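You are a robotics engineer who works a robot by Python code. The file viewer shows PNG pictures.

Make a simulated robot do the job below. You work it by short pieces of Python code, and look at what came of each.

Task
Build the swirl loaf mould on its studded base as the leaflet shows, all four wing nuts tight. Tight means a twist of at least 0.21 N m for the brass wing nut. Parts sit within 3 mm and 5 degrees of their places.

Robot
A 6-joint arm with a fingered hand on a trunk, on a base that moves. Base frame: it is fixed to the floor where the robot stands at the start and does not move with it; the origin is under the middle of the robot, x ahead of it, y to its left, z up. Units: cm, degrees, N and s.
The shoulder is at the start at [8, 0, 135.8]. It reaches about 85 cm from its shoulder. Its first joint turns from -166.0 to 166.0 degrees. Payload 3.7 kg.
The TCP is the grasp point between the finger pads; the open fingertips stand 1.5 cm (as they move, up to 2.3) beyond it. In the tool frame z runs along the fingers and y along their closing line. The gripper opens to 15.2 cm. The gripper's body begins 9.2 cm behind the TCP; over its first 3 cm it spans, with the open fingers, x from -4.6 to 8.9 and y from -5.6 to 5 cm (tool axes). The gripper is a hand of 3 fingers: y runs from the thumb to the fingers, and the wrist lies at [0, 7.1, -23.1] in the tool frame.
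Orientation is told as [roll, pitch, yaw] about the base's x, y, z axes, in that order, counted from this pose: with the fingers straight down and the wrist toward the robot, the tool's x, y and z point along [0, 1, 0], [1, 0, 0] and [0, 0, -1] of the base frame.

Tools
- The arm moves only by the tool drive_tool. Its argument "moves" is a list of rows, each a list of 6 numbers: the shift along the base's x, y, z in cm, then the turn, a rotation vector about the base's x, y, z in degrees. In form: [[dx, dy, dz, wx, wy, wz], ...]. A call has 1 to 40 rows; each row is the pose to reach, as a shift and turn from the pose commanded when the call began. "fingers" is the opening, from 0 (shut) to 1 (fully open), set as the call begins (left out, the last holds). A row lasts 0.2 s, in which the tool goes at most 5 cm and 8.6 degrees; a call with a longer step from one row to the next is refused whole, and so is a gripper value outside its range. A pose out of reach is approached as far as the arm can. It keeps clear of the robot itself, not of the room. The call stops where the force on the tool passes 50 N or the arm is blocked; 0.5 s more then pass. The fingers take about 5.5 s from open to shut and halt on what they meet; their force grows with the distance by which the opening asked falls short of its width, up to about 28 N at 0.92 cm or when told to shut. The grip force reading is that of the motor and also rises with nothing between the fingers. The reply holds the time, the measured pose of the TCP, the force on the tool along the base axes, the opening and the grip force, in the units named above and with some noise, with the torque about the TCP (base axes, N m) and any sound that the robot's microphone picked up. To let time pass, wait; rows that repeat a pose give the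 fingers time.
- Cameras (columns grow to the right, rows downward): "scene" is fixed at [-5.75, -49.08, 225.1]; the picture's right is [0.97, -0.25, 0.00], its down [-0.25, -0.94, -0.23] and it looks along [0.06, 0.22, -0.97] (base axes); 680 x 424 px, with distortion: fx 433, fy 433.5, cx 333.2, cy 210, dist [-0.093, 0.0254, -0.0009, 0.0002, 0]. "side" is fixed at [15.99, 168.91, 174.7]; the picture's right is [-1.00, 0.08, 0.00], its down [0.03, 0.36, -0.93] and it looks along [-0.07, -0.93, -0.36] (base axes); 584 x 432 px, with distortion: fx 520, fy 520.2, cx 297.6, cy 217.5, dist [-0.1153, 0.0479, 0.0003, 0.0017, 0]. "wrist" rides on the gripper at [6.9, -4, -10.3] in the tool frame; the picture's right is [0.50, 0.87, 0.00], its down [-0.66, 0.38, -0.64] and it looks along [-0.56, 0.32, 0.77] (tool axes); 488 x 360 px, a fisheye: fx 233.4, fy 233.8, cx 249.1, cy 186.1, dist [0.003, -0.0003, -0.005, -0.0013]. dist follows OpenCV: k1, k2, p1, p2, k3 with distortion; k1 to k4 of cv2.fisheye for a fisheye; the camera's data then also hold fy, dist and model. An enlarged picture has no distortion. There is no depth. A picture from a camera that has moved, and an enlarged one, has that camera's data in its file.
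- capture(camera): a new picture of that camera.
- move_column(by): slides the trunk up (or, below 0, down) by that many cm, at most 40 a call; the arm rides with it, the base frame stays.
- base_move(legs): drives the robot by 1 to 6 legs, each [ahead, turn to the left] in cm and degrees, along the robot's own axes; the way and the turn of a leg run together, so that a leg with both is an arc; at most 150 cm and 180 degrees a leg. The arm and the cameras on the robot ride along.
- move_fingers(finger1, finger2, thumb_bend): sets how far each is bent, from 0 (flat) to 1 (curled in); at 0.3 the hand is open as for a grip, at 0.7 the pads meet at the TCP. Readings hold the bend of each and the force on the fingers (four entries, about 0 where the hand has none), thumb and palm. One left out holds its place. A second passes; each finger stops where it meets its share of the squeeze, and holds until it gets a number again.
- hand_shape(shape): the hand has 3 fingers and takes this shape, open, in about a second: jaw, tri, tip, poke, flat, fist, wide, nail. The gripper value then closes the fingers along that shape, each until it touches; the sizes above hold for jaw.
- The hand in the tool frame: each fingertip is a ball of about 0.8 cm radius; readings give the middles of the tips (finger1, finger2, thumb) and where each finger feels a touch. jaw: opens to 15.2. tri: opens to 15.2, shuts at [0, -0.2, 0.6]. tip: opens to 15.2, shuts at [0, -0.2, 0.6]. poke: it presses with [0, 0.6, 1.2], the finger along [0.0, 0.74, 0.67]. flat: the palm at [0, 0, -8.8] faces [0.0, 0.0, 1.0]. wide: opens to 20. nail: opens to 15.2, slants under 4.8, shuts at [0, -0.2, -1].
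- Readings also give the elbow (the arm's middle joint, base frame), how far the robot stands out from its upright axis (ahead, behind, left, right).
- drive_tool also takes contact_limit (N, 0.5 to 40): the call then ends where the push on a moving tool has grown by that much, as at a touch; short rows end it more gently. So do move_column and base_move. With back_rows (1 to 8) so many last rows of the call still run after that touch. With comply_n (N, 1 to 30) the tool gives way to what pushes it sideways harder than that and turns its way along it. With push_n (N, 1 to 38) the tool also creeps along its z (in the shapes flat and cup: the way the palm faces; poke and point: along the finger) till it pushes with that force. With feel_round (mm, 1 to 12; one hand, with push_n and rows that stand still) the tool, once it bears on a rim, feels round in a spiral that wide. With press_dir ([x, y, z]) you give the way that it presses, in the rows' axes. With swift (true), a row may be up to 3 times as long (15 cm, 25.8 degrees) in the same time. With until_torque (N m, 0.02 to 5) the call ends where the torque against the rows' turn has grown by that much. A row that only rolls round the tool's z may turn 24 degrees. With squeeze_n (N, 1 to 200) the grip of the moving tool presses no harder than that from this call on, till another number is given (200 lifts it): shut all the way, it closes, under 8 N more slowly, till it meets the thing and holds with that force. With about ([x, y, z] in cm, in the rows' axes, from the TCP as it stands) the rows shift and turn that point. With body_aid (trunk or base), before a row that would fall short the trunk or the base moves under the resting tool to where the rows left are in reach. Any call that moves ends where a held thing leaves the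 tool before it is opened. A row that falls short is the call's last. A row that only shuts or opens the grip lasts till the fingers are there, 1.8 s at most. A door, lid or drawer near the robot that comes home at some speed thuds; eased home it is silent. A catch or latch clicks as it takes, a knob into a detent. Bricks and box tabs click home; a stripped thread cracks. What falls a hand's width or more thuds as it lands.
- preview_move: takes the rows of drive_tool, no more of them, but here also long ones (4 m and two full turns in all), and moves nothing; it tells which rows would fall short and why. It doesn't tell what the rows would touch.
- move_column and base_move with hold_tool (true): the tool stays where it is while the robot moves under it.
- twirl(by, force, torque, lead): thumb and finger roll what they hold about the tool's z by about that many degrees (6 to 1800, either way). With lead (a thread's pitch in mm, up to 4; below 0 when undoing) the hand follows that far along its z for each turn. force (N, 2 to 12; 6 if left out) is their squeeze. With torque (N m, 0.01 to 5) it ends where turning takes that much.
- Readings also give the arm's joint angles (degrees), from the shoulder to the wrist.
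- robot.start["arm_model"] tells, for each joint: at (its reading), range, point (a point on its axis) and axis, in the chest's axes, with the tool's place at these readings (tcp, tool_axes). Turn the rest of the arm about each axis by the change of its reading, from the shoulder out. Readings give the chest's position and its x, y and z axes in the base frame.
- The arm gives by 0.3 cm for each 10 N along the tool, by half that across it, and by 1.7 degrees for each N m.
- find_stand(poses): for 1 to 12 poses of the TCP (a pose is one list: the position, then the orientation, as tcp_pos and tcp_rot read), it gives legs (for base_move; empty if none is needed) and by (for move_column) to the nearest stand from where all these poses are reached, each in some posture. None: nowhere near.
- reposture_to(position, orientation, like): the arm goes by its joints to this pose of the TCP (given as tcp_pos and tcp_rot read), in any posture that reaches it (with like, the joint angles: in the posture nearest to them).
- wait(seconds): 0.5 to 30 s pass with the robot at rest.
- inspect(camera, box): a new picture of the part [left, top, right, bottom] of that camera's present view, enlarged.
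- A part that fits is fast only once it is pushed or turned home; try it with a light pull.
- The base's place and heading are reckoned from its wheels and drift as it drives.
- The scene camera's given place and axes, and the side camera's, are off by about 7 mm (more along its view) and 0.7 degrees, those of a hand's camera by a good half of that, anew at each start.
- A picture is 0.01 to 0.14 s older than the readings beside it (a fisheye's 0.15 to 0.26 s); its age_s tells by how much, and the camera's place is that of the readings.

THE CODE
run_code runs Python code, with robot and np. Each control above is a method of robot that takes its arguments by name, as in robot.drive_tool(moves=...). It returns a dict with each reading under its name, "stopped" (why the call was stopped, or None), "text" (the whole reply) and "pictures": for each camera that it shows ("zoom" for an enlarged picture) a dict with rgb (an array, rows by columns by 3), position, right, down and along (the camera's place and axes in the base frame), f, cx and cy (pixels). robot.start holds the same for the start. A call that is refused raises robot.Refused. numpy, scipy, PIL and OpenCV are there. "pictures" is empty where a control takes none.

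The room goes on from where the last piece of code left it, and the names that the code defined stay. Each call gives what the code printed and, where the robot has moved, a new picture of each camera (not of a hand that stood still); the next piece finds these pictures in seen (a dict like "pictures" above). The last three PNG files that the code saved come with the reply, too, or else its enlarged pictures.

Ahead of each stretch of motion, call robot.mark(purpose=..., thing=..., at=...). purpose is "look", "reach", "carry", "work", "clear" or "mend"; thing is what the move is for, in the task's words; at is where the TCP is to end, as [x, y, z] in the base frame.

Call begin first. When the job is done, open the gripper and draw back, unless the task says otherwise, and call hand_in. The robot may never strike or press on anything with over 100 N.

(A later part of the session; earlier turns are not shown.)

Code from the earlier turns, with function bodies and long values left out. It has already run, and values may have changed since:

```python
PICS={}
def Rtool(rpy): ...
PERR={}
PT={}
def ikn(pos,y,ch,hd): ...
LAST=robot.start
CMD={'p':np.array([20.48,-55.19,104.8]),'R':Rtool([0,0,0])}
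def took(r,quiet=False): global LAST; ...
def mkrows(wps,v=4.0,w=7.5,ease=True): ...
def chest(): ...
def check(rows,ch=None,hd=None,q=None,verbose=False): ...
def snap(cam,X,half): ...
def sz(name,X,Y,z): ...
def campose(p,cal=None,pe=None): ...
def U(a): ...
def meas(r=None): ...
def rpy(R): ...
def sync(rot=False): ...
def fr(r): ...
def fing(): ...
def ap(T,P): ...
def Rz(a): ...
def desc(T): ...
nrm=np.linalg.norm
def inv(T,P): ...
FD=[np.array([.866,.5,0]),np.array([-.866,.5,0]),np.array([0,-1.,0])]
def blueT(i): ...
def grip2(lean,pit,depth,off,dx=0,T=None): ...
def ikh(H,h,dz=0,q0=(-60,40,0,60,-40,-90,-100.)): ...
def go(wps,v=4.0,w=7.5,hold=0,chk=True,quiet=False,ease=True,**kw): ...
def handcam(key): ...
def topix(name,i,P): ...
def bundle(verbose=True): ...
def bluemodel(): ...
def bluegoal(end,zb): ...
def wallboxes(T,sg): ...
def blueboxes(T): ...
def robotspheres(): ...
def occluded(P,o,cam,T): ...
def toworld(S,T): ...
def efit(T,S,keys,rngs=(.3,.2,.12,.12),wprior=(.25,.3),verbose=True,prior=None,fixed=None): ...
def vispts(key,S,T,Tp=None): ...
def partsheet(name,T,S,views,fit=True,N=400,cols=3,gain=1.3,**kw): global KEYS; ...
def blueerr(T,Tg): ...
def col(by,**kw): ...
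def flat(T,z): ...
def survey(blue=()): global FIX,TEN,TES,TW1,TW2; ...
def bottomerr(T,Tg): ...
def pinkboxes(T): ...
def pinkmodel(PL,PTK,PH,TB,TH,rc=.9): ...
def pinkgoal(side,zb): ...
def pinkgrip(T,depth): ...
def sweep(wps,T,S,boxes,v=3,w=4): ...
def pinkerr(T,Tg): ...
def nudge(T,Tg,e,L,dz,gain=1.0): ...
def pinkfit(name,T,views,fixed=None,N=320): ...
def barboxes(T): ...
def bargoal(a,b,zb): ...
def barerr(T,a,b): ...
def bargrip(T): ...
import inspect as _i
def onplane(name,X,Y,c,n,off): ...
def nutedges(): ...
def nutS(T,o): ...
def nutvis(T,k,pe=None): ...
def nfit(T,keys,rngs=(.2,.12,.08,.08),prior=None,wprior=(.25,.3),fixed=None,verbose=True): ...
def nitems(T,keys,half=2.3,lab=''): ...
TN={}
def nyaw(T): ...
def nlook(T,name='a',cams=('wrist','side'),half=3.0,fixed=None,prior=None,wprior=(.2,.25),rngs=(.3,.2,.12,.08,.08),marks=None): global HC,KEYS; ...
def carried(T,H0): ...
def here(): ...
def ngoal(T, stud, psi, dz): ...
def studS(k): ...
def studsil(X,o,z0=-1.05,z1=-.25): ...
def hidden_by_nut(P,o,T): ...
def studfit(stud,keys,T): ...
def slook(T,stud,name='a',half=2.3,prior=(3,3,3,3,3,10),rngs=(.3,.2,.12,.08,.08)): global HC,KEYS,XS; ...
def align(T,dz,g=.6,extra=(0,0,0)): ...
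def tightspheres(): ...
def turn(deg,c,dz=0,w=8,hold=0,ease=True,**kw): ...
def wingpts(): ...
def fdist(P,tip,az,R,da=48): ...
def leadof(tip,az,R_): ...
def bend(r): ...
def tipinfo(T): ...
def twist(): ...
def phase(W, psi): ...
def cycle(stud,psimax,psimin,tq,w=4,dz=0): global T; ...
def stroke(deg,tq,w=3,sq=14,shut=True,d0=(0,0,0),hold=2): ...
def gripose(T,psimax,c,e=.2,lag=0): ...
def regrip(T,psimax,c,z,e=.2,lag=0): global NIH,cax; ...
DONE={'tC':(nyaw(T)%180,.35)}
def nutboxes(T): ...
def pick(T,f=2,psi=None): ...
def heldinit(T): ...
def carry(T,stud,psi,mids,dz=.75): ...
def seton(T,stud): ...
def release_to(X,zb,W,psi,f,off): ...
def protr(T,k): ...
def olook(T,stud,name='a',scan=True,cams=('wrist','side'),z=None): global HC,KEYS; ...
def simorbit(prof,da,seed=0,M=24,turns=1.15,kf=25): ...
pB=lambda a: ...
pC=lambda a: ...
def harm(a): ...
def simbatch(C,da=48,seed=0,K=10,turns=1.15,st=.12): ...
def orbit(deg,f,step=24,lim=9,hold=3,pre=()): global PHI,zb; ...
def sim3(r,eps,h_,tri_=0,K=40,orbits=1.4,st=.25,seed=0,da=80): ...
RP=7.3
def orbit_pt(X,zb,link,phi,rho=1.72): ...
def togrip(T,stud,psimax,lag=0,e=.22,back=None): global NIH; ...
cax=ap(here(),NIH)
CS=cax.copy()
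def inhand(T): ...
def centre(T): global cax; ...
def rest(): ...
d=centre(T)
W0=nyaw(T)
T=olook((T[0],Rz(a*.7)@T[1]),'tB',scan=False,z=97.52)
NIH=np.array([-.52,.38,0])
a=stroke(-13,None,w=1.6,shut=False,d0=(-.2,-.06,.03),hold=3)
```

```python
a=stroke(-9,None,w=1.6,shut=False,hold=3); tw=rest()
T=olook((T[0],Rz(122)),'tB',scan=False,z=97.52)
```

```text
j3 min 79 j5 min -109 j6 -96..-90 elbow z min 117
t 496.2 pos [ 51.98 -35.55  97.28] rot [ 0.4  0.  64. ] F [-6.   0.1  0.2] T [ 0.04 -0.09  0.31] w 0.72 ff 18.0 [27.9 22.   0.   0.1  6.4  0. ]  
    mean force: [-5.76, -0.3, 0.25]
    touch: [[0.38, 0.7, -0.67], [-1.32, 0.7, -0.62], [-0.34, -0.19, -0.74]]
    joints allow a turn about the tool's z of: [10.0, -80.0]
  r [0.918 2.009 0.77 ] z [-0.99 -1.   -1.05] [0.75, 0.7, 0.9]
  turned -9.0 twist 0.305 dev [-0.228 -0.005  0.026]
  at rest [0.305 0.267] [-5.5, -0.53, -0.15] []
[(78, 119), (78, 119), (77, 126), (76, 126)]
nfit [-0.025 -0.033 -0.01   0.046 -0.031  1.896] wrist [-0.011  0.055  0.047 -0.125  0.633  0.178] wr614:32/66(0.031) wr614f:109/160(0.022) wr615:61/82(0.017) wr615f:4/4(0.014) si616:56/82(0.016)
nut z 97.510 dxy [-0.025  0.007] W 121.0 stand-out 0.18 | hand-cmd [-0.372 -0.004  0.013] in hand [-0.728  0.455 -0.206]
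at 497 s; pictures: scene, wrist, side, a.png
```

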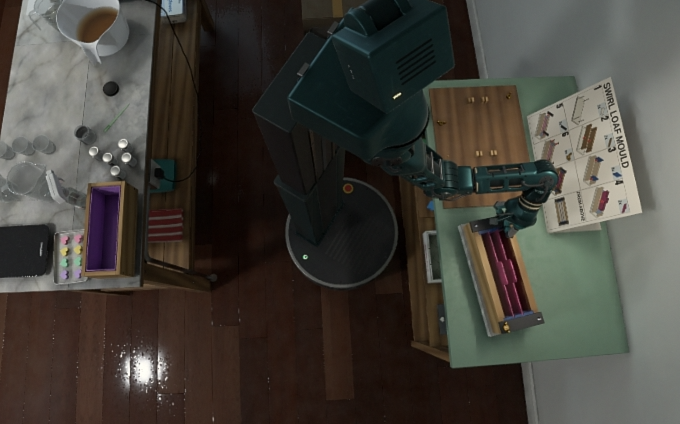

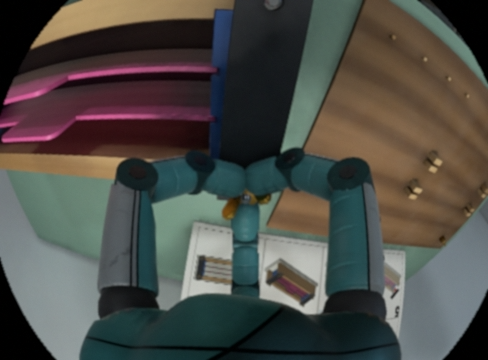

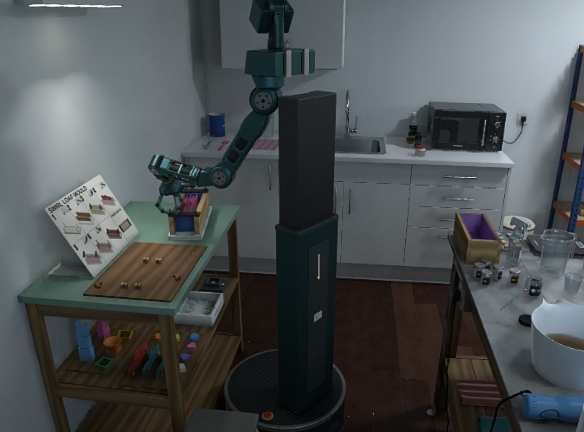

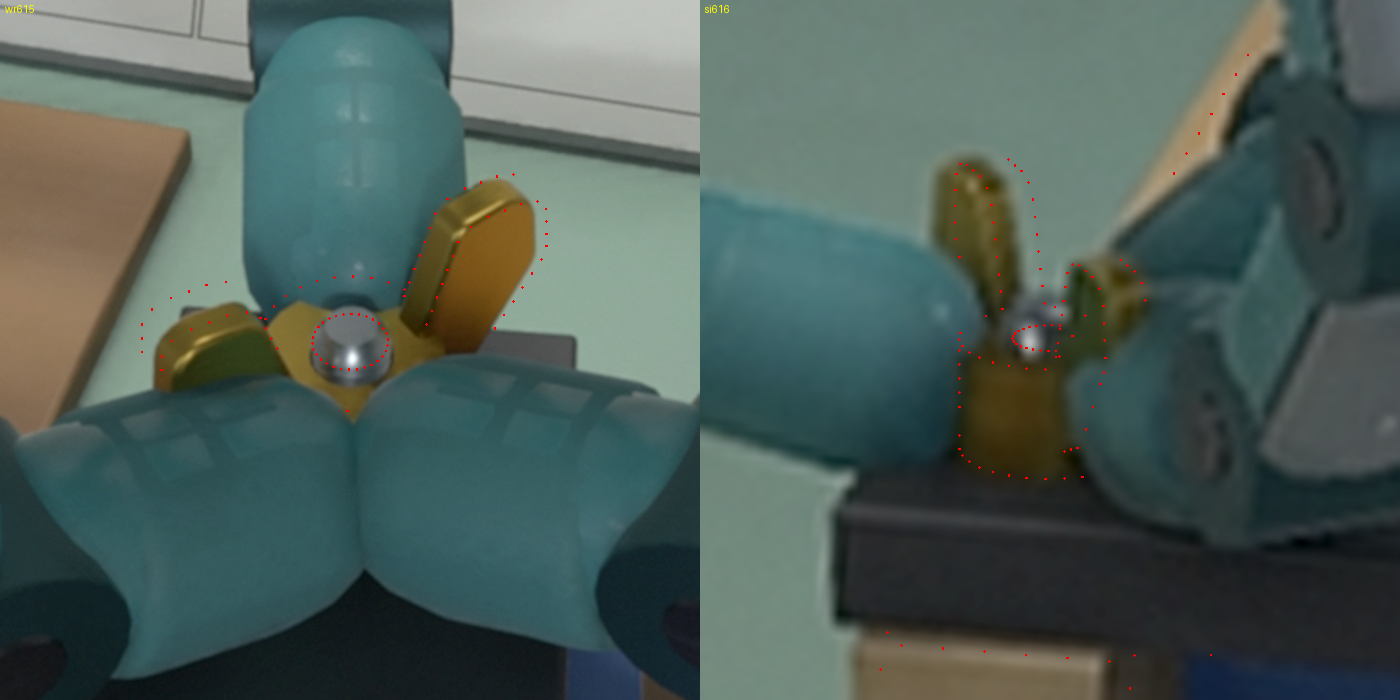

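```python
DONE['tB']=(126,.29)
ks=[snap(c,ap(TN['n1'],(0,0,.8)),2.5) for c in('scene','side')]; T1=nfit(TN['n1'],ks,prior=[.5,.5,.02,.01,.01,10]); print(desc(T1))
psi=nyaw(TN['n1'])-30; G=TN['n1'][0]-.24*U(psi-60); G[2]=86.6; p=CMD['p']
WPS=[(p+[0.2,0,2.8],66),([52,-29,101.5],88),([48,-7,96.5],122),(G+[.1,-.7,5],psi),(G+[0,0,2.6],psi)]
if check(mkrows(WPS,4.3,7.5)):
    robot.mark(purpose='clear',thing='brass wing nut',at=(p+[0,0,3]).round(2).tolist())
    go([(CMD['p'],None)],fingers=fr(2.7),chk=False)
    robot.mark(purpose='reach',thing='brass wing nut',at=G.round(2).tolist())
    rows=np.vstack([[.15,.05,1.2,0,0,0],[.2,.05,2.6,0,0,0]]); sv=here(); CMD['p']=p+rows[-1][:3]; r2=mkrows(WPS[1:],4.3,7.5); r2[:,:3]+=rows[-1][:3]; CMD['p']=p; rows=np.vstack([rows,r2]); assert check(rows)
    took(robot.drive_tool(moves=np.vstack([rows]+[rows[-1]]*3).round(4).tolist(),fingers=fr(2.35))); CMD['p']=WPS[-1][0]; CMD['R']=Rtool([0,0,psi]); print(meas()[0]-CMD['p']); fing()
    T=nlook(TN['n1'],prior=[.01,.01,.01,.01,.01,5],wprior=(.5,.4),rngs=(.45,.3,.2,.12,.08))
```

```text
nfit [-0.006  0.002 -0.015 -0.     0.     0.114] wrist [0. 0. 0. 0. 0. 0.] sc617:111/149(0.016) si618:126/152(0.012)
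pos [46.111  3.651 86.753] roll 0.00 pitch 0.00 yaw 159.74
  j3 min 72 j5 min -111 j6 -112..-87 elbow z min 114
t 499.2 pos [ 51.93 -35.37  97.22] rot [ 0.6 -0.1 64.5] F [-0.1  2.6  0.6] T [-0.02 -0.04 -0.03] w 4.03 ff 0.1 [2.4 0.  0.  0.1 0.  0.1]  
    mean force: [-0.55, -0.23, 0.59]
    touch: [[2.32, 0.77, -0.02], -, -]
    joints allow a turn about the tool's z of: [10.0, -80.0]
  dev [-0.274  0.138 -0.065] [0.312 0.456 0.845]
  j3 min 73 j5 min -112 j6 -113..-87 elbow z min 114
t 503.2 pos [46.19  3.23 89.14] rot [  0.3  -0.2 129.2] F [ 0.9  0.4 -0.4] T [ 0.01 -0.03 -0.03] w 3.01 ff 0.1 [0.  0.1 0.  0.  0.  0. ]  
    mean force: [0.27, 0.04, -0.37]
    joints allow a turn about the tool's z of: [50.0, -70.0]
[ 0.063 -0.115 -0.035]
  r [2.425 2.321 2.401] z [-0.95 -1.   -0.96] [0.67, 0.67, 0.54]
nfit [-0.     0.006 -0.01  -0.    -0.    -0.663] wrist [ 0.174  0.114 -0.135 -0.006  0.042 -0.018] wr619:127/134(0.012) si620:104/127(0.012)
nut [46.117  3.655 86.758] axis tilt xy [-0.  0.] yaw 159.0
hand [46.117  3.404 89.127] [  0.426  -0.189 129.234] nut in hand [-0.176  0.187  2.368] tilt in hand [0.4 0.2]
at 503 s; pictures: scene, wrist, side, a.png
```

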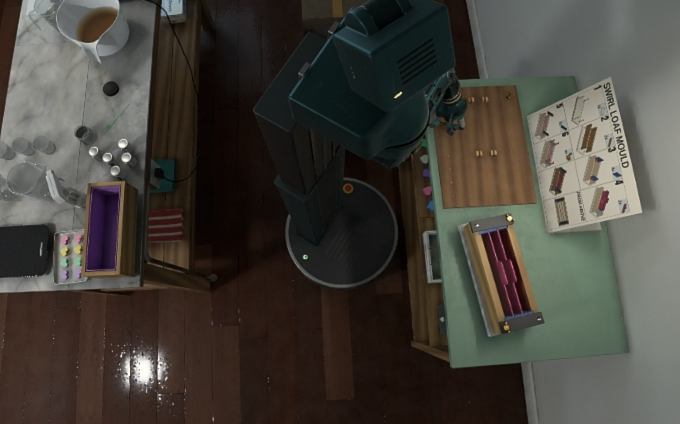

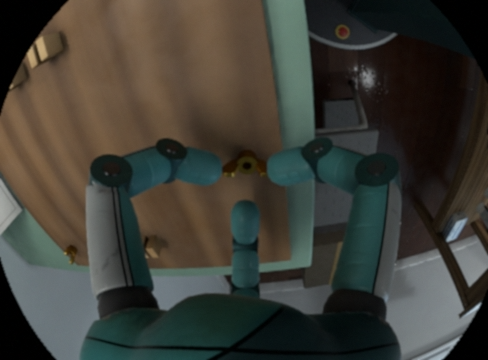

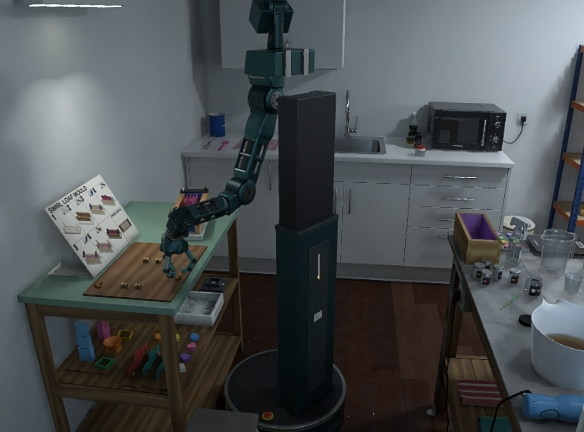

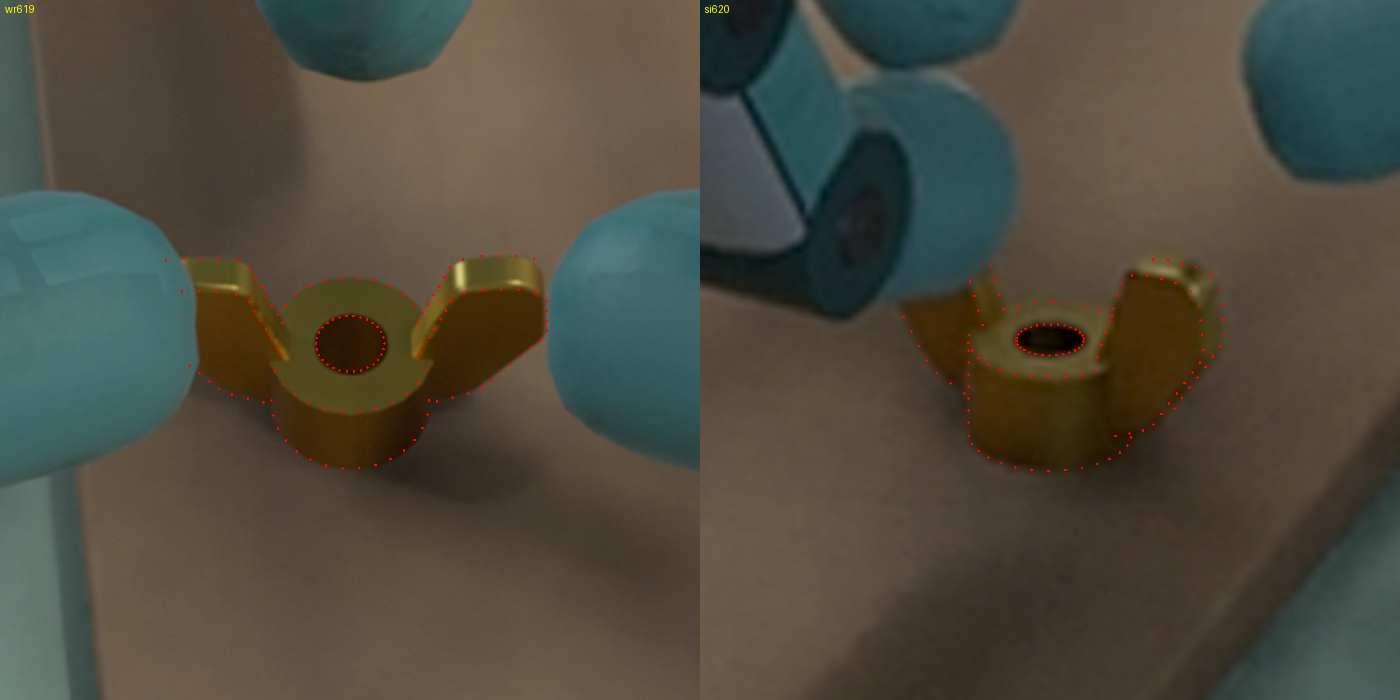

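```python
CMD['R']=meas()[1]
src=_i.getsource(pick).replace("return nlook(T)","return nlook(heldinit(T),name='b',prior=[.5,.5,.1,3,3,10],rngs=(.15,.1,.08))"); exec(src)
T=pick(T,f=1,psi=nyaw(T)-30)
robot.mark(purpose='carry',thing='brass wing nut',at=(PT['tA']+[0,0,-1]).round(2).tolist())
H0=here(); go([(CMD['p']+[0,0,.9],None)],v=.3,hold=3); fing(); T=nlook(heldinit(carried(T,H0)),prior=[.5,.5,.2,5,5,10],rngs=(.15,.1,.08))
```

```text
j3 min 66 j5 min -93 j6 -86..-83 elbow z min 115
t 505.9 pos [45.89  3.57 86.73] rot [  0.    0.3 129.2] F [-0.3  0.3  0.1] T [-0.02  0.    0.  ] w 3.04 ff 0.1 [0.1 0.  0.  0.  0.3 0. ] STOP stopped in row 11: the force on the tool changed by as much as was asked; the commanded pose now lies on the row's line, as far along as the tool got
    touch: [-, -, [0.06, -2.33, -0.22]]
    joints allow a turn about the tool's z of: [270.0, -80.0]
    stopped in row 11: the force on the tool changed by as much as was asked; the commanded pose now lies on the row's line, as far along as the tool got
t 507.7 pos [45.91  3.53 86.57] rot [ -0.1   0.2 129.2] F [0.7 1.2 1.7] T [0.04 0.   0.  ] w 1.37 ff 5.7 [2.6 7.6 0.1 0.  2.8 0. ]  
    mean force: [0.32, 0.46, 2.13]
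    touch: [[0.45, 0.83, -1.08], [-1.04, 0.45, -0.81], [-0.5, -1.01, -1.03]]
    joints allow a turn about the tool's z of: [270.0, -80.0]
  dev [-0.021 -0.007 -0.139] [-0.058 -0.213  0.257]
  synced
  r [1.351 1.576 1.37 ] z [-1.13 -1.12 -1.18] [0.73, 0.72, 0.59]
[93, 92, 92, 92, 92, 72]
nfit [-0.028 -0.015 -0.013  0.342  1.684  1.496] wrist [ 0.036  0.054 -0.095 -0.007  0.008 -0.009] wr622:92/98(0.016) si623:83/100(0.013)
nut [46.051  3.605 86.766] axis tilt xy [2.3 1.5] yaw 157.7
hand [45.952  3.565 86.479] [ -0.141   0.179 129.38 ] nut in hand [-0.103 -0.033 -0.286] tilt in hand [-2.9 -0.5]
  j3 min 66 j5 min -91 j6 -84..-83 elbow z min 116
t 509.2 pos [45.95  3.55 87.28] rot [  0.    0.3 129.2] F [ 0.2 -0.7  0.2] T [-0.03  0.    0.03] w 1.34 ff 5.2 [2.5 4.5 0.  0.  2.9 0. ]  
    mean force: [-0.21, 0.11, -0.07]
    touch: [[0.52, 0.77, -1.02], [-0.79, 0.39, -0.95], [-0.34, -1.03, -0.97]]
    joints allow a turn about the tool's z of: [270.0, -80.0]
  dev [ 0.028 -0.028 -0.15 ] [-0.224 -0.18   0.243]
  r [1.351 1.404 1.37 ] z [-1.13 -1.04 -1.18] [0.73, 0.72, 0.59]
[96, 96, 96, 95, 95, 95]
nfit [ 0.063 -0.009  0.019 -0.396  1.129  0.782] wrist [ 0.08   0.004  0.013 -0.004 -0.008 -0.023] wr625:97/103(0.014) si626:38/59(0.020)
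nut [46.124  3.452 87.694] axis tilt xy [3.8 2.9] yaw 158.4
hand [46.057  3.464 87.363] [  0.064   0.315 129.199] nut in hand [-0.044 -0.053 -0.33 ] tilt in hand [-4.7 -0.5]
at 509 s; pictures: scene, wrist, side, b.png, a.png
```

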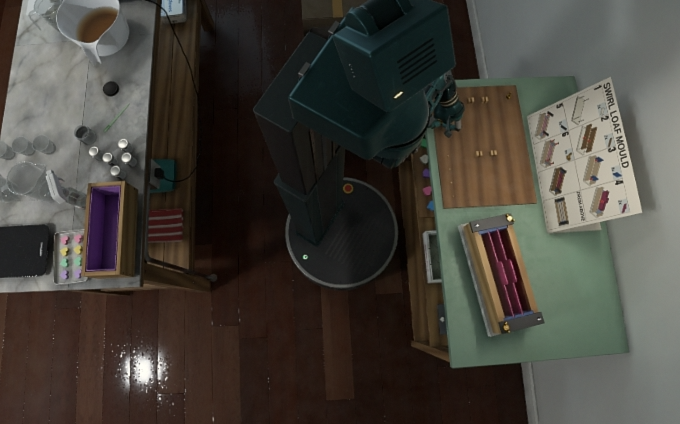

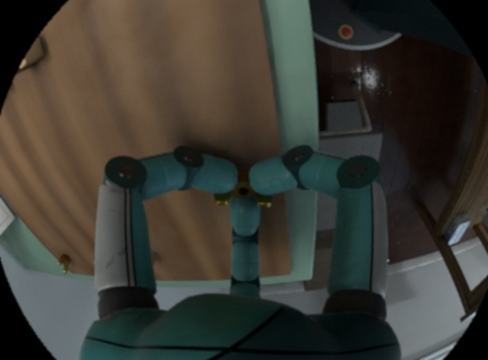

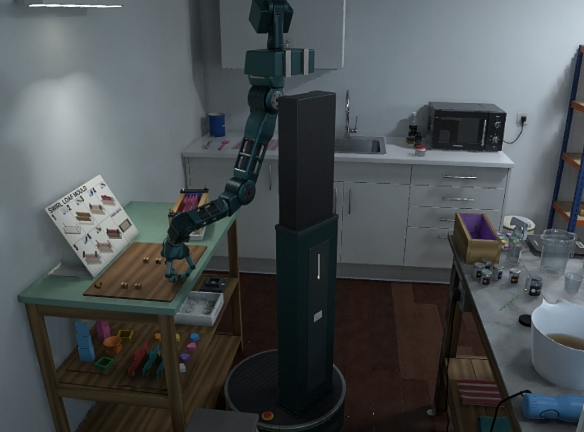

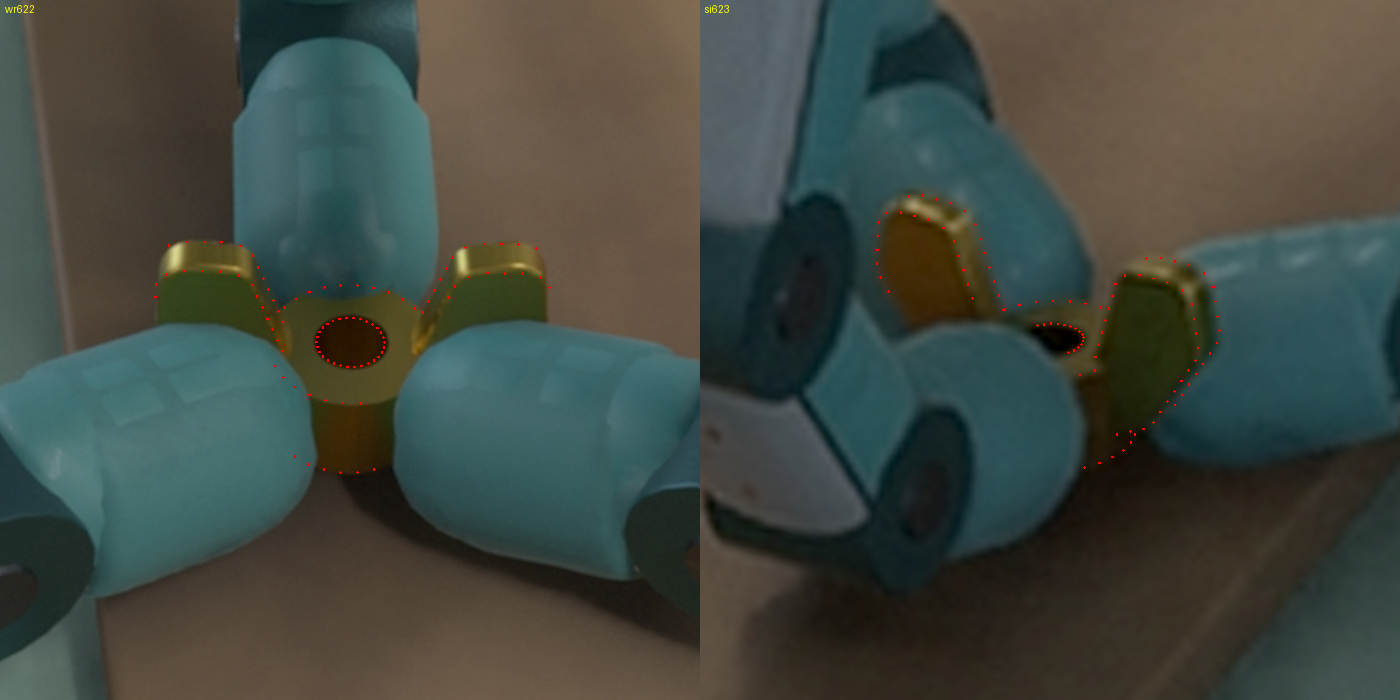

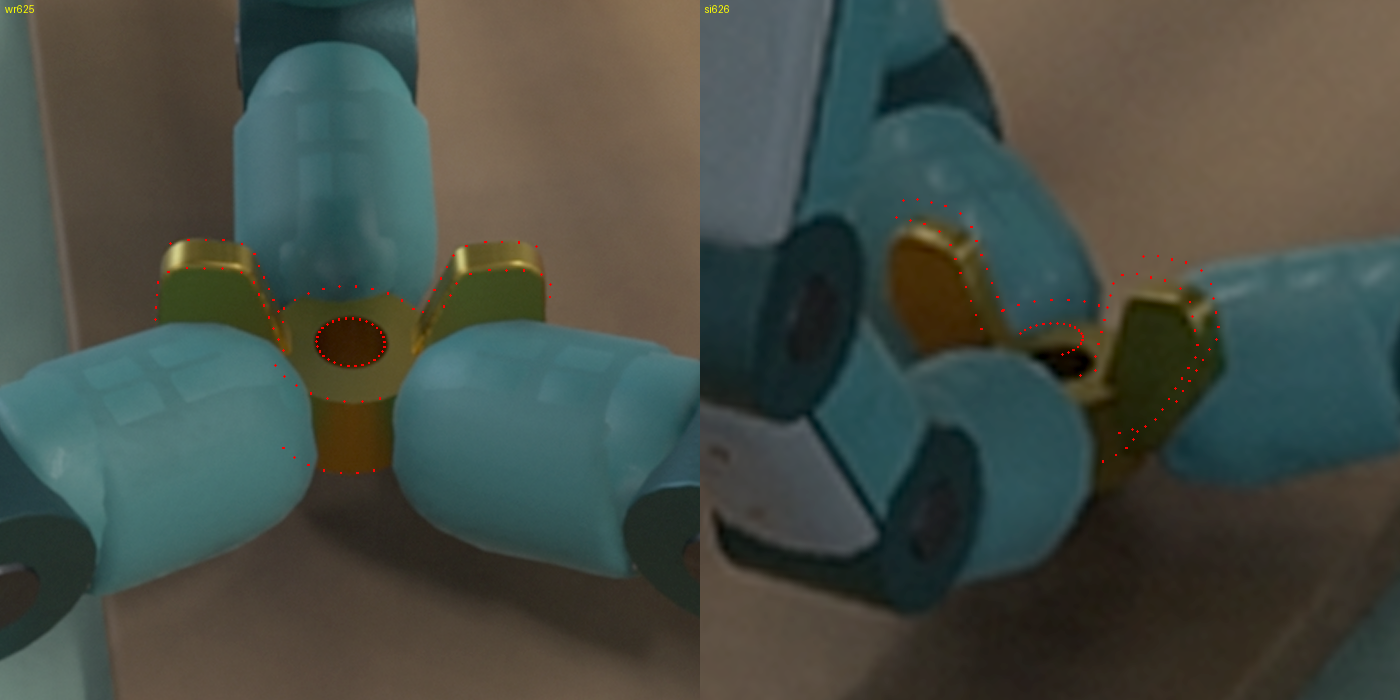

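```python
T=nlook(heldinit((T[0]+[0,.1,-.17],T[1])),name='b',prior=[.5,.5,.2,5,5,10],rngs=(.15,.1,.08))
c,h=chest()
for psi_ in(95,105,115,125):
    es=[ikn(PT['tA']+1.7*U(ph)-7.5*U(psi_-60)+[0,0,1.4],psi_,c,h) for ph in range(0,360,45)]; print(psi_,round(max(e[1] for e in es),2),round(min(e[0][5] for e in es)),round(min(e[0][6] for e in es)))
P,R=ngoal(T,'tA',130,.75); H0=here(); p=CMD['p']; print(rpy(R))
go([(p+[0,-1.5,5],None),([44.5,-22,100],138),(P+[.3,3,1.2],R),(P,R)],v=3.8,hold=3); fing()
T=slook(heldinit(carried(T,H0)),'tA')
```

```text
[96, 96, 95, 90, 90, 88]
nfit [-0.088  0.007 -0.019  1.389  1.141  1.309] wrist [-0.031  0.057 -0.116 -0.011  0.027  0.004] wr628:88/99(0.014) si629:77/93(0.012)
nut [46.025  3.541 87.522] axis tilt xy [3.4 2.9] yaw 157.9
hand [45.935  3.516 87.232] [  0.096   0.299 129.227] nut in hand [-0.085 -0.039 -0.29 ] tilt in hand [-4.4 -0.2]
95 0.0 -96 -138
105 0.0 -90 -148
115 0.0 -86 -158
125 0.0 -83 -168
[ -4.473  -0.088 129.931]
  j3 min 74 j5 min -101 j6 -157..-87 elbow z min 113
t 512.7 pos [ 42.19 -34.93  99.26] rot [ -4.5   0.1 130.1] F [ 0.5  0.2 -0.1] T [ 0.   -0.01  0.02] w 1.35 ff 5.0 [2.9 5.3 0.1 0.1 3.3 0. ]  
    mean force: [-0.05, -0.64, 0.13]
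    touch: [[0.46, 0.83, -1.1], [-0.84, 0.45, -1.08], [-0.38, -1.04, -1.05]]
    joints allow a turn about the tool's z of: [60.0, -10.0]
  dev [-0.022  0.075 -0.082] [-0.137 -0.161  0.208]
  r [1.351 1.496 1.37 ] z [-1.13 -1.1  -1.18] [0.73, 0.72, 0.59]
[83, 83, 72, 71, 71, 69]
nfit [-0.08  -0.074  0.126  0.964  0.898  1.286] wrist [ 0.021  0.014  0.08  -0.067  0.422 -0.061] wr631:79/90(0.009) wr631f:142/230(0.021) wr632:81/98(0.015) wr632f:6/8(0.027) si633:43/64(0.018)
stud shift [-0.022 -0.052] [('wr632', [0.013, -0.009]), ('si633', [-0.049, 0.054])]
nut-stud [-0.003  0.042  0.899] tilt xy [-1.2 -1.7] yaw 158.9 | in hand [-0.12  -0.048 -0.261] [-2.2 -0.5] | hand-cmd [ 0.012 -0.092 -0.039]
at 513 s; pictures: scene, wrist, side, b.png, a.png
```

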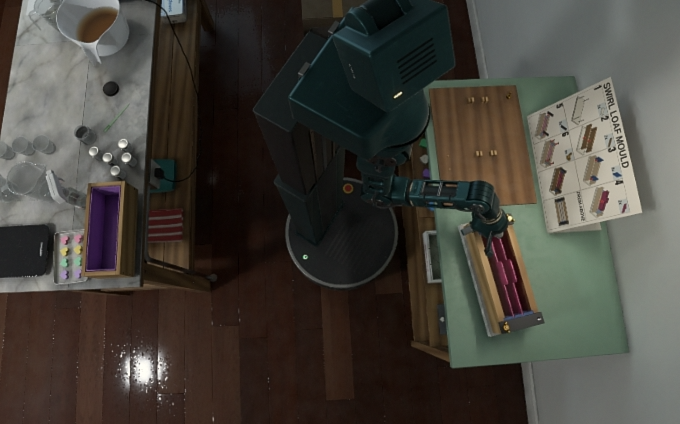

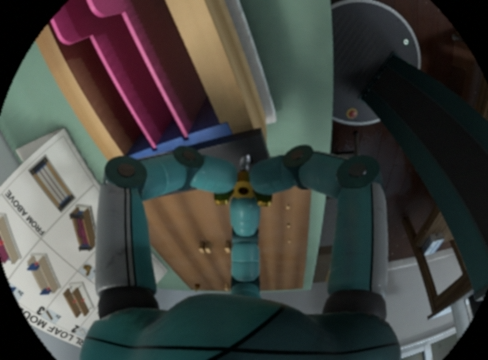

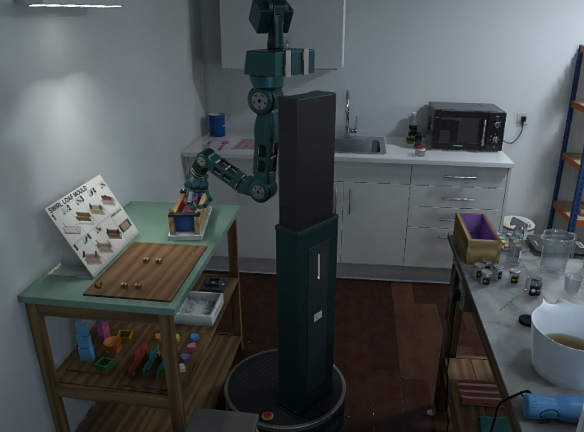

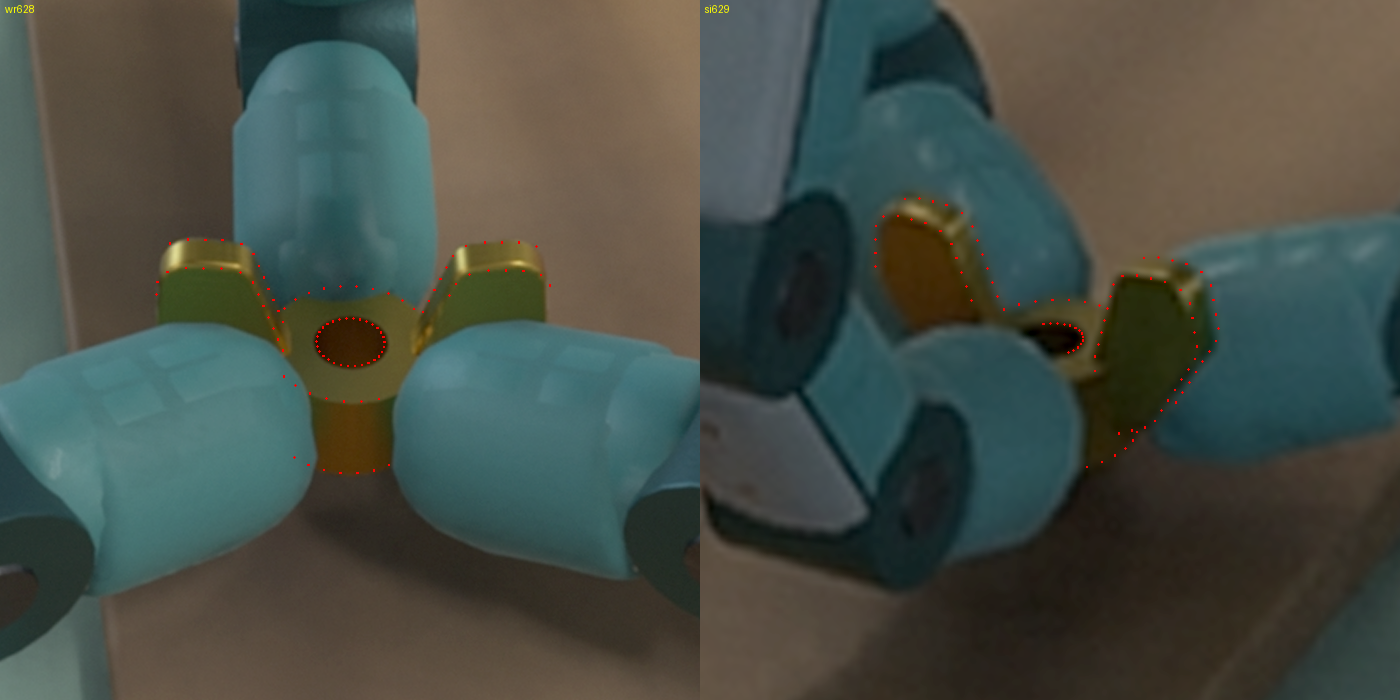

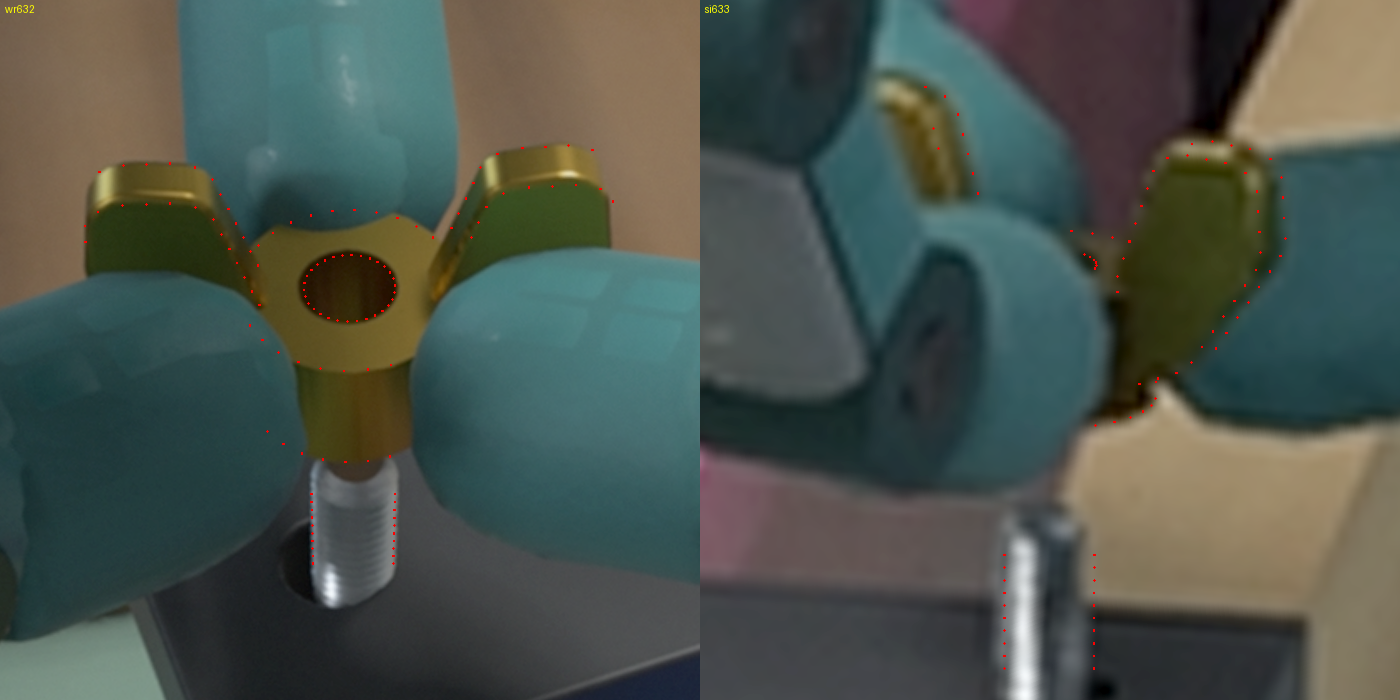

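```python
Pf=sz('a',355,483,PT['tA'][2]); o=campose(PICS[KEYS[0]])[0]; u=(o-Pf)*[1,1,0]; u/=nrm(u); Xs=Pf-.2*u; print('stud by its tip',Xs-PT['tA'],'nut',T[0]-PT['tA'])
XS=np.r_[(Xs[:2]+PT['tA'][:2]+[.02,.02])/2,PT['tA'][2]]; print(XS-PT['tA'])
T=slook(heldinit(align(T,.3,g=.7)),'tA'); print(T[0]-PT['tA'])
```

```text
stud by its tip [0.028 0.025 0.   ] nut [-0.025 -0.009  0.899]
[0.024 0.023 0.   ]
  j3 min 120 j5 min -80 j6 -157..-157 elbow z min 113
t 513.8 pos [ 42.23 -35.06  98.69] rot [ -3.1   0.6 130.2] F [-0.4 -0.4 -0.2] T [-0.04 -0.02  0.  ] w 1.35 ff 4.7 [2.8 5.4 0.  0.1 3.2 0. ]  
    mean force: [-0.14, 0.07, 0.51]
    touch: [[0.53, 0.81, -1.09], [-0.82, 0.4, -1.1], [-0.43, -0.91, -1.07]]
    joints allow a turn about the tool's z of: [60.0, -10.0]
  dev [-0.047 -0.044 -0.045] [-0.261 -0.18   0.279]
[93, 93, 92, 92, 92, 92]
nfit [-0.06  -0.08  -0.007 -0.833  0.803  0.703] wrist [-0.029 -0.034  0.058 -0.155  0.313 -0.171] wr635:86/95(0.011) wr635f:139/236(0.021) wr636:85/100(0.015) wr636f:5/14(0.034) si637:36/68(0.026)
stud shift [0.003 0.034] [('wr636', [0.013, -0.016]), ('si637', [-0.001, -0.001])]
nut-stud [-0.038 -0.037  0.313] tilt xy [-0.5 -0.4] yaw 158.9 | in hand [-0.147 -0.031 -0.23 ] [-2.1 -0.5] | hand-cmd [-0.059 -0.151  0.005]
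[-0.034 -0.003  0.313]
at 514 s; pictures: scene, wrist, side, a.png
```

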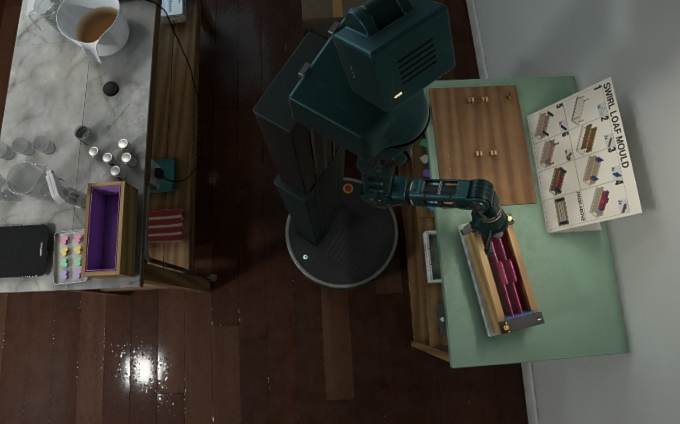

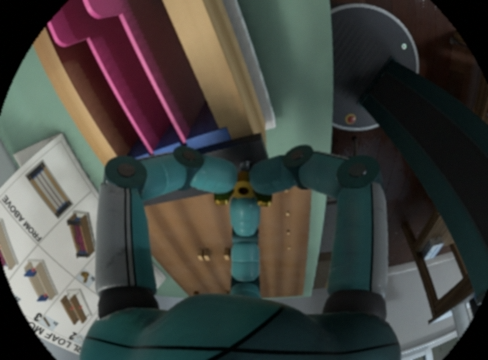

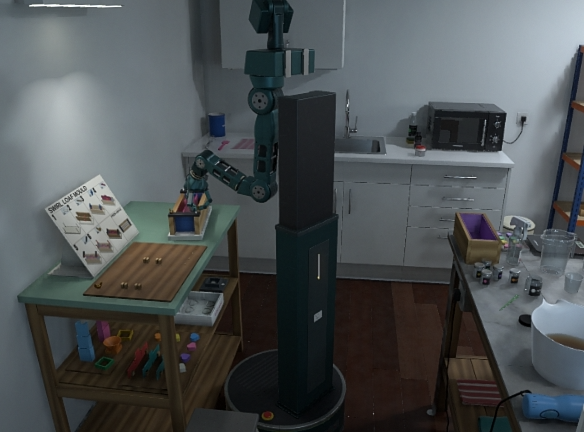

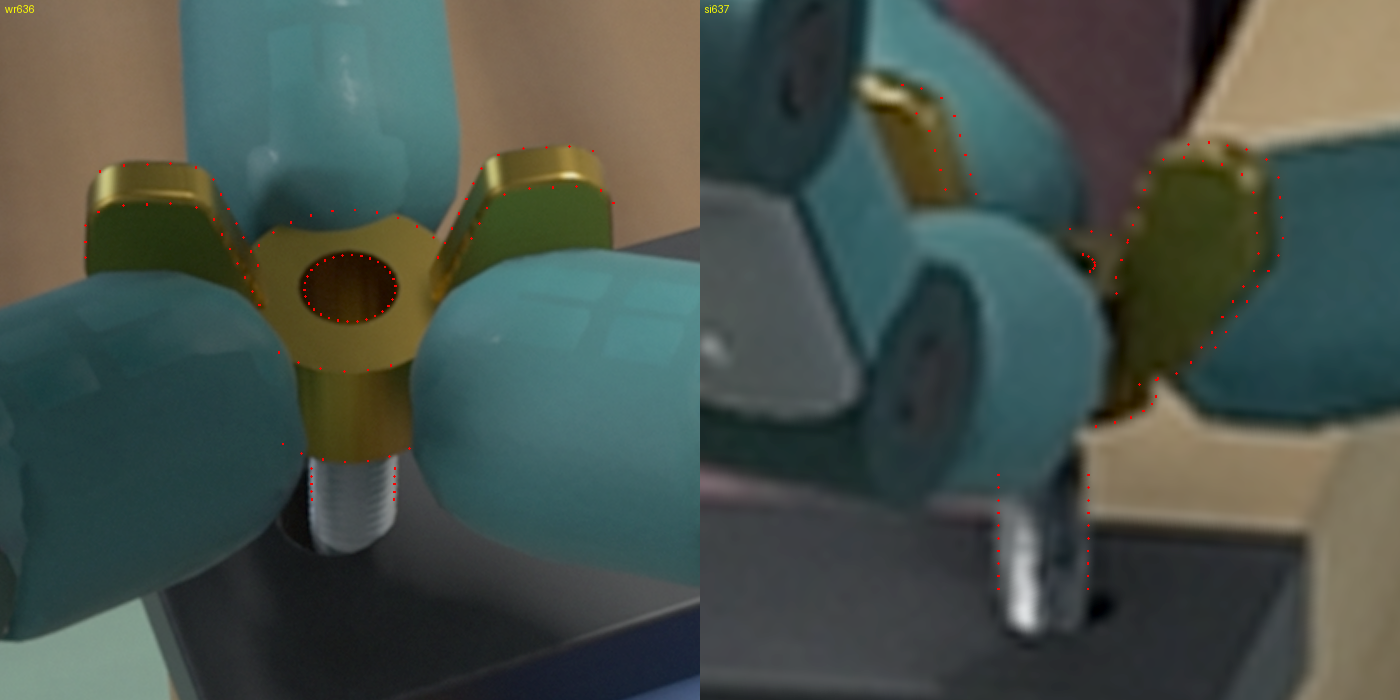

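```python
T=seton(T,'tA'); print('stand-out',protr(T,KEYS[0]))
```

```text
t 515.3 pos [ 42.25 -35.14  97.6 ] rot [ -3.1   0.6 130.2] F [ 0.3  0.6 -0.1] T [0.03 0.03 0.05] w 1.37 ff 5.2 [2.9 5.5 0.  0.  3.6 0. ] STOP the force on the tool changed by as much as was asked; the commanded pose is now the measured one
    touch: [[0.47, 0.8, -1.08], [-0.76, 0.36, -1.09], [-0.4, -1.04, -1.09]]
    stopped: the force on the tool changed by as much as was asked; the commanded pose is now the measured one
-1.0656777103098136
  r [1.351 1.496 1.37 ] z [-1.13 -1.1  -1.18] [0.73, 0.73, 0.59]
nfit [ 0.023 -0.041 -0.049 -0.443  1.389  0.786] wrist [-0.023 -0.082  0.124 -0.093  0.217 -0.09 ] wr638:64/94(0.015) wr638f:112/184(0.022) wr639:91/98(0.015) wr639f:21/29(0.019) si640:50/70(0.018)
stud shift [0. 0.] []
nut-stud [-0.011 -0.044 -0.752] tilt xy [0.9 0. ] yaw 159.7 | in hand [-0.147 -0.033 -0.241] [-3.4 -1.1] | hand-cmd [-0.065 -0.072  0.04 ]
stand-out -0.1
at 515 s; pictures: scene, wrist, side, a.png
```

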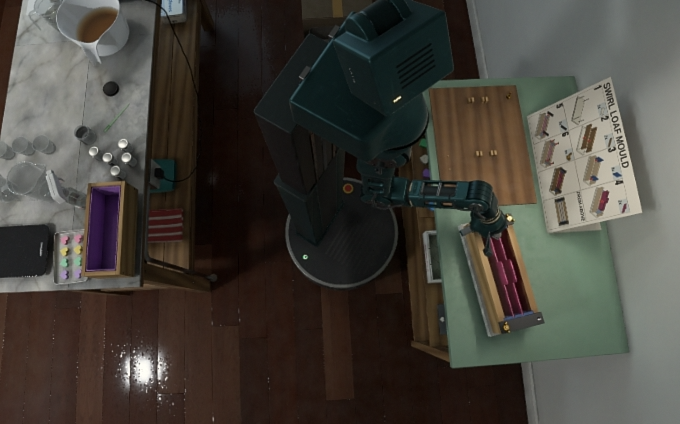

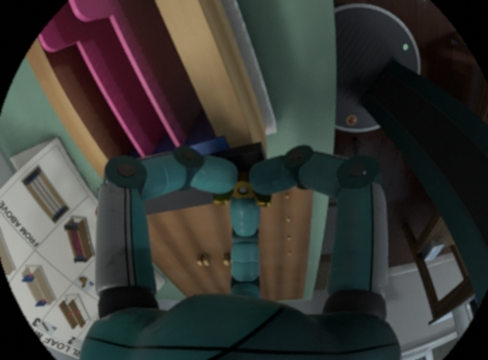

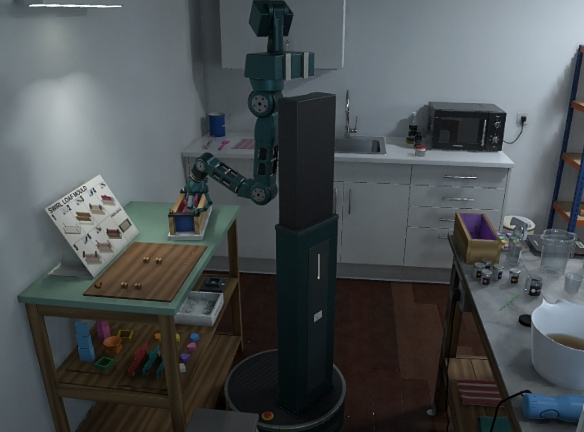

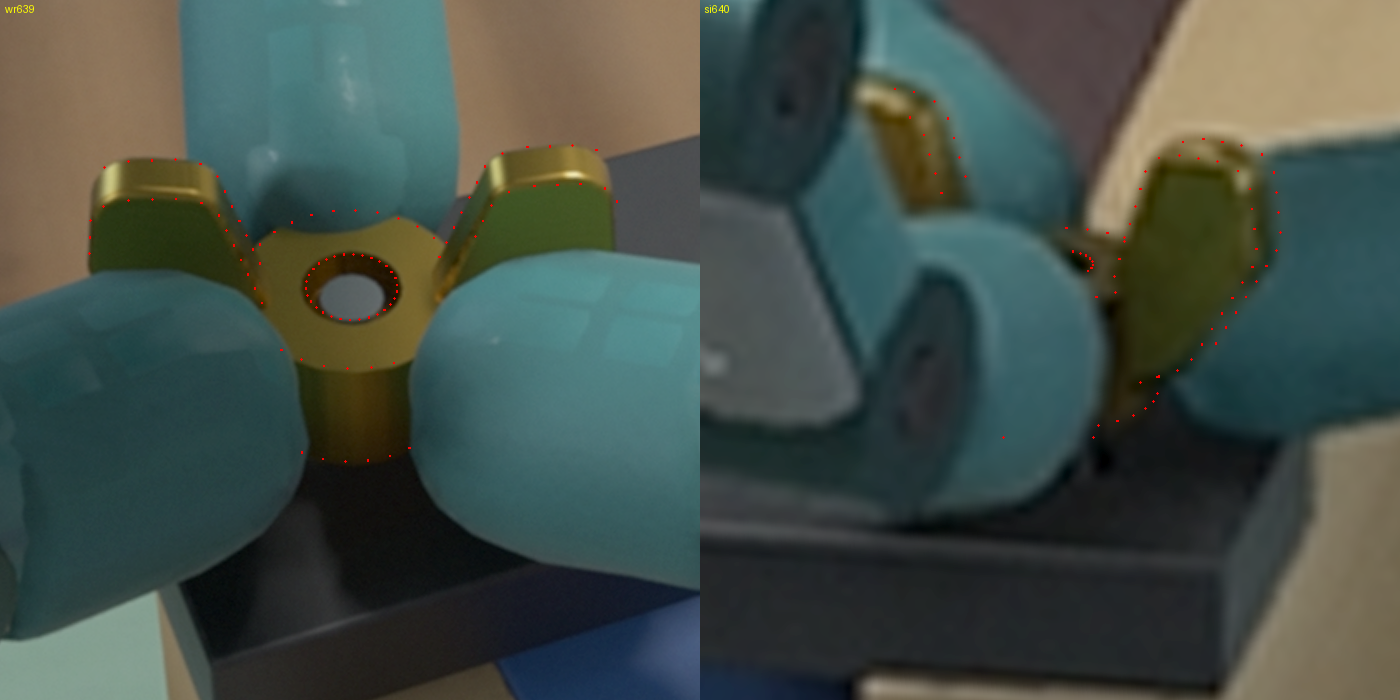

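```python
cands=np.array([[r_,0,0,0,0,h_,0,0,0,0] for r_ in(1.3,1.42,1.55,1.72) for h_ in(1.45,1.62)])
pk,lost=simbatch(cands,da=3,seed=99,K=80); print(np.c_[cands[:,[0,5]],np.percentile(pk,[50,90,100],axis=1).T.round(1),lost.sum(1)])
RHO=1.5
def orbit_pt(X,zb,link,phi,rho=None): return np.r_[(X+(rho or RHO)*U(phi))[:2],zb+1.55]
def release_pin(X,zb,W,psi,f,off):
    link=psi+(60,-60,180)[f]; g=W+90; g=g+180*np.round((link+180-g)/180); g+=np.clip(link+180-g,-35,35)
    R=Rtool([0,0,psi]); P=orbit_pt(X,zb,link,g,2.1)-R@(FD[f]*7.55+[0,0,.6])-off; P[2]+=.15
    p=CMD['p']; rows=mkrows([(np.r_[p[:2],P[2]-.1],None)],v=1.2); CMD['p']=p+rows[-1][:3]; r2=mkrows([(P,R)],v=2.5); r2[:,:3]+=rows[-1][:3]; CMD['p']=p; rows=np.vstack([rows,rows[-1],r2]); assert check(rows)
    took(robot.drive_tool(moves=np.vstack([np.zeros(6),rows]).round(4).tolist(),fingers=fr(2.3),squeeze_n=200)); CMD['p']=P; CMD['R']=R
    if LAST['stopped']: sync(True); raise RuntimeError('stopped')
    took(robot.move_fingers(**{('finger1','finger2','thumb_bend')[f]:bend(RP)})); fing()
    if np.hypot(*LAST['fingertips'][f][:2])<7.25: took(robot.wait(seconds=.8),True); fing()
    return link,g
robot.mark(purpose='work',thing='brass wing nut',at=CMD['p'].round(2).tolist())
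W_start=nyaw(T); cax=ap(here(),inv(HC,T[0])); CS=cax.copy()
turn(-24,cax,dz=-.02,w=6,until_torque=.15)
X=PT['tA']+[.02,.02,0]; zb=97.9; OFF=np.array([-.03,-.03,.06])
LINK,PHI=release_pin(X,zb,W_start-24,106,1,OFF)
T=olook((T[0],Rz(W_start-24)),'tA',scan=False); tipinfo(T); print(meas()[0]-CMD['p'],PHI)
```

```text
[[ 1.3   1.45 12.1  23.7  33.8  40.  ]
 [ 1.3   1.62 12.2  23.5  33.1  44.  ]
 [ 1.42  1.45  7.9  16.9  26.6  23.  ]
 [ 1.42  1.62  7.9  17.1  25.7  25.  ]
 [ 1.55  1.45  6.4  10.9  18.1   8.  ]
 [ 1.55  1.62  6.4  13.7  21.9  12.  ]
 [ 1.72  1.45  5.4   6.9   9.1   0.  ]
 [ 1.72  1.62  5.3   6.8   8.9   0.  ]]
  j3 min 118 j5 min -89 j6 -153..-132 elbow z min 112
t 516.8 pos [ 42.22 -35.12  97.61] rot [ -3.3   0.7 106. ] F [-0.7 -0.3 -0.3] T [0.02 0.   0.03] w 1.3 ff 4.5 [3.8 5.2 0.  0.  2.6 0. ]  
    touch: [[0.66, 0.89, -1.17], [-0.74, 0.37, -1.14], [-0.35, -0.9, -1.1]]
    joints allow a turn about the tool's z of: [40.0, -30.0]
  dev [-0.01  -0.036  0.011] [-0.292 -0.314  0.089]
  j3 min 119 j5 min -94 j6 -151..-133 elbow z min 112
t 520.0 pos [ 35.69 -41.78 100.14] rot [  0.    0.3 106.3] F [-0.6  0.3  0. ] T [ 0.   -0.02  0.  ] w 2.91 ff 0.2 [0.1 0.  0.1 0.  0.  0.1]  
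    joints allow a turn about the tool's z of: [50.0, -20.0]
t 521.3 pos [ 35.71 -41.75 100.12] rot [  0.1   0.3 106.3] F [-0.5 -0.1 -0.2] T [0.   0.01 0.  ] w 2.52 ff 0.0 [0.  0.1 0.  0.1 0.1 0.1]  
    mean force: [0.0, -0.19, 0.17]
  r [2.281 5.766 2.382] z [-1.01  0.38 -1.04] [0.68, 0.44, 0.54]
  r [2.281 7.382 2.382] z [-1.01  0.62 -1.04] [0.68, 0.35, 0.51]
[(31, 137), (31, 137), (31, 137), (31, 137)]
nfit [ 0.024 -0.05  -0.015 -0.079 -0.092 -0.999] wrist [ 0.018  0.055 -0.073  0.097 -0.005  0.189] wr641:28/33(0.012) wr641f:112/185(0.025) wr642:31/33(0.008) wr642f:12/30(0.033) si643:100/132(0.018)
nut z 97.882 dxy [ 0.024 -0.01 ] W 136.3 stand-out -0.14 | hand-cmd [ 0.016  0.188 -0.02 ] in hand [-8.298  4.53   2.193]
  rho 10.75 phi -145 h 3.24 nut frame [ 2.196 10.525  3.251]
  rho 2.08 phi -141 h 1.58 nut frame [0.265 2.063 1.582]
  rho 10.70 phi -123 h 3.29 nut frame [-1.924 10.531  3.288]
[0.02  0.218 0.027] 226.0
at 522 s; pictures: scene, wrist, side, a.png
```

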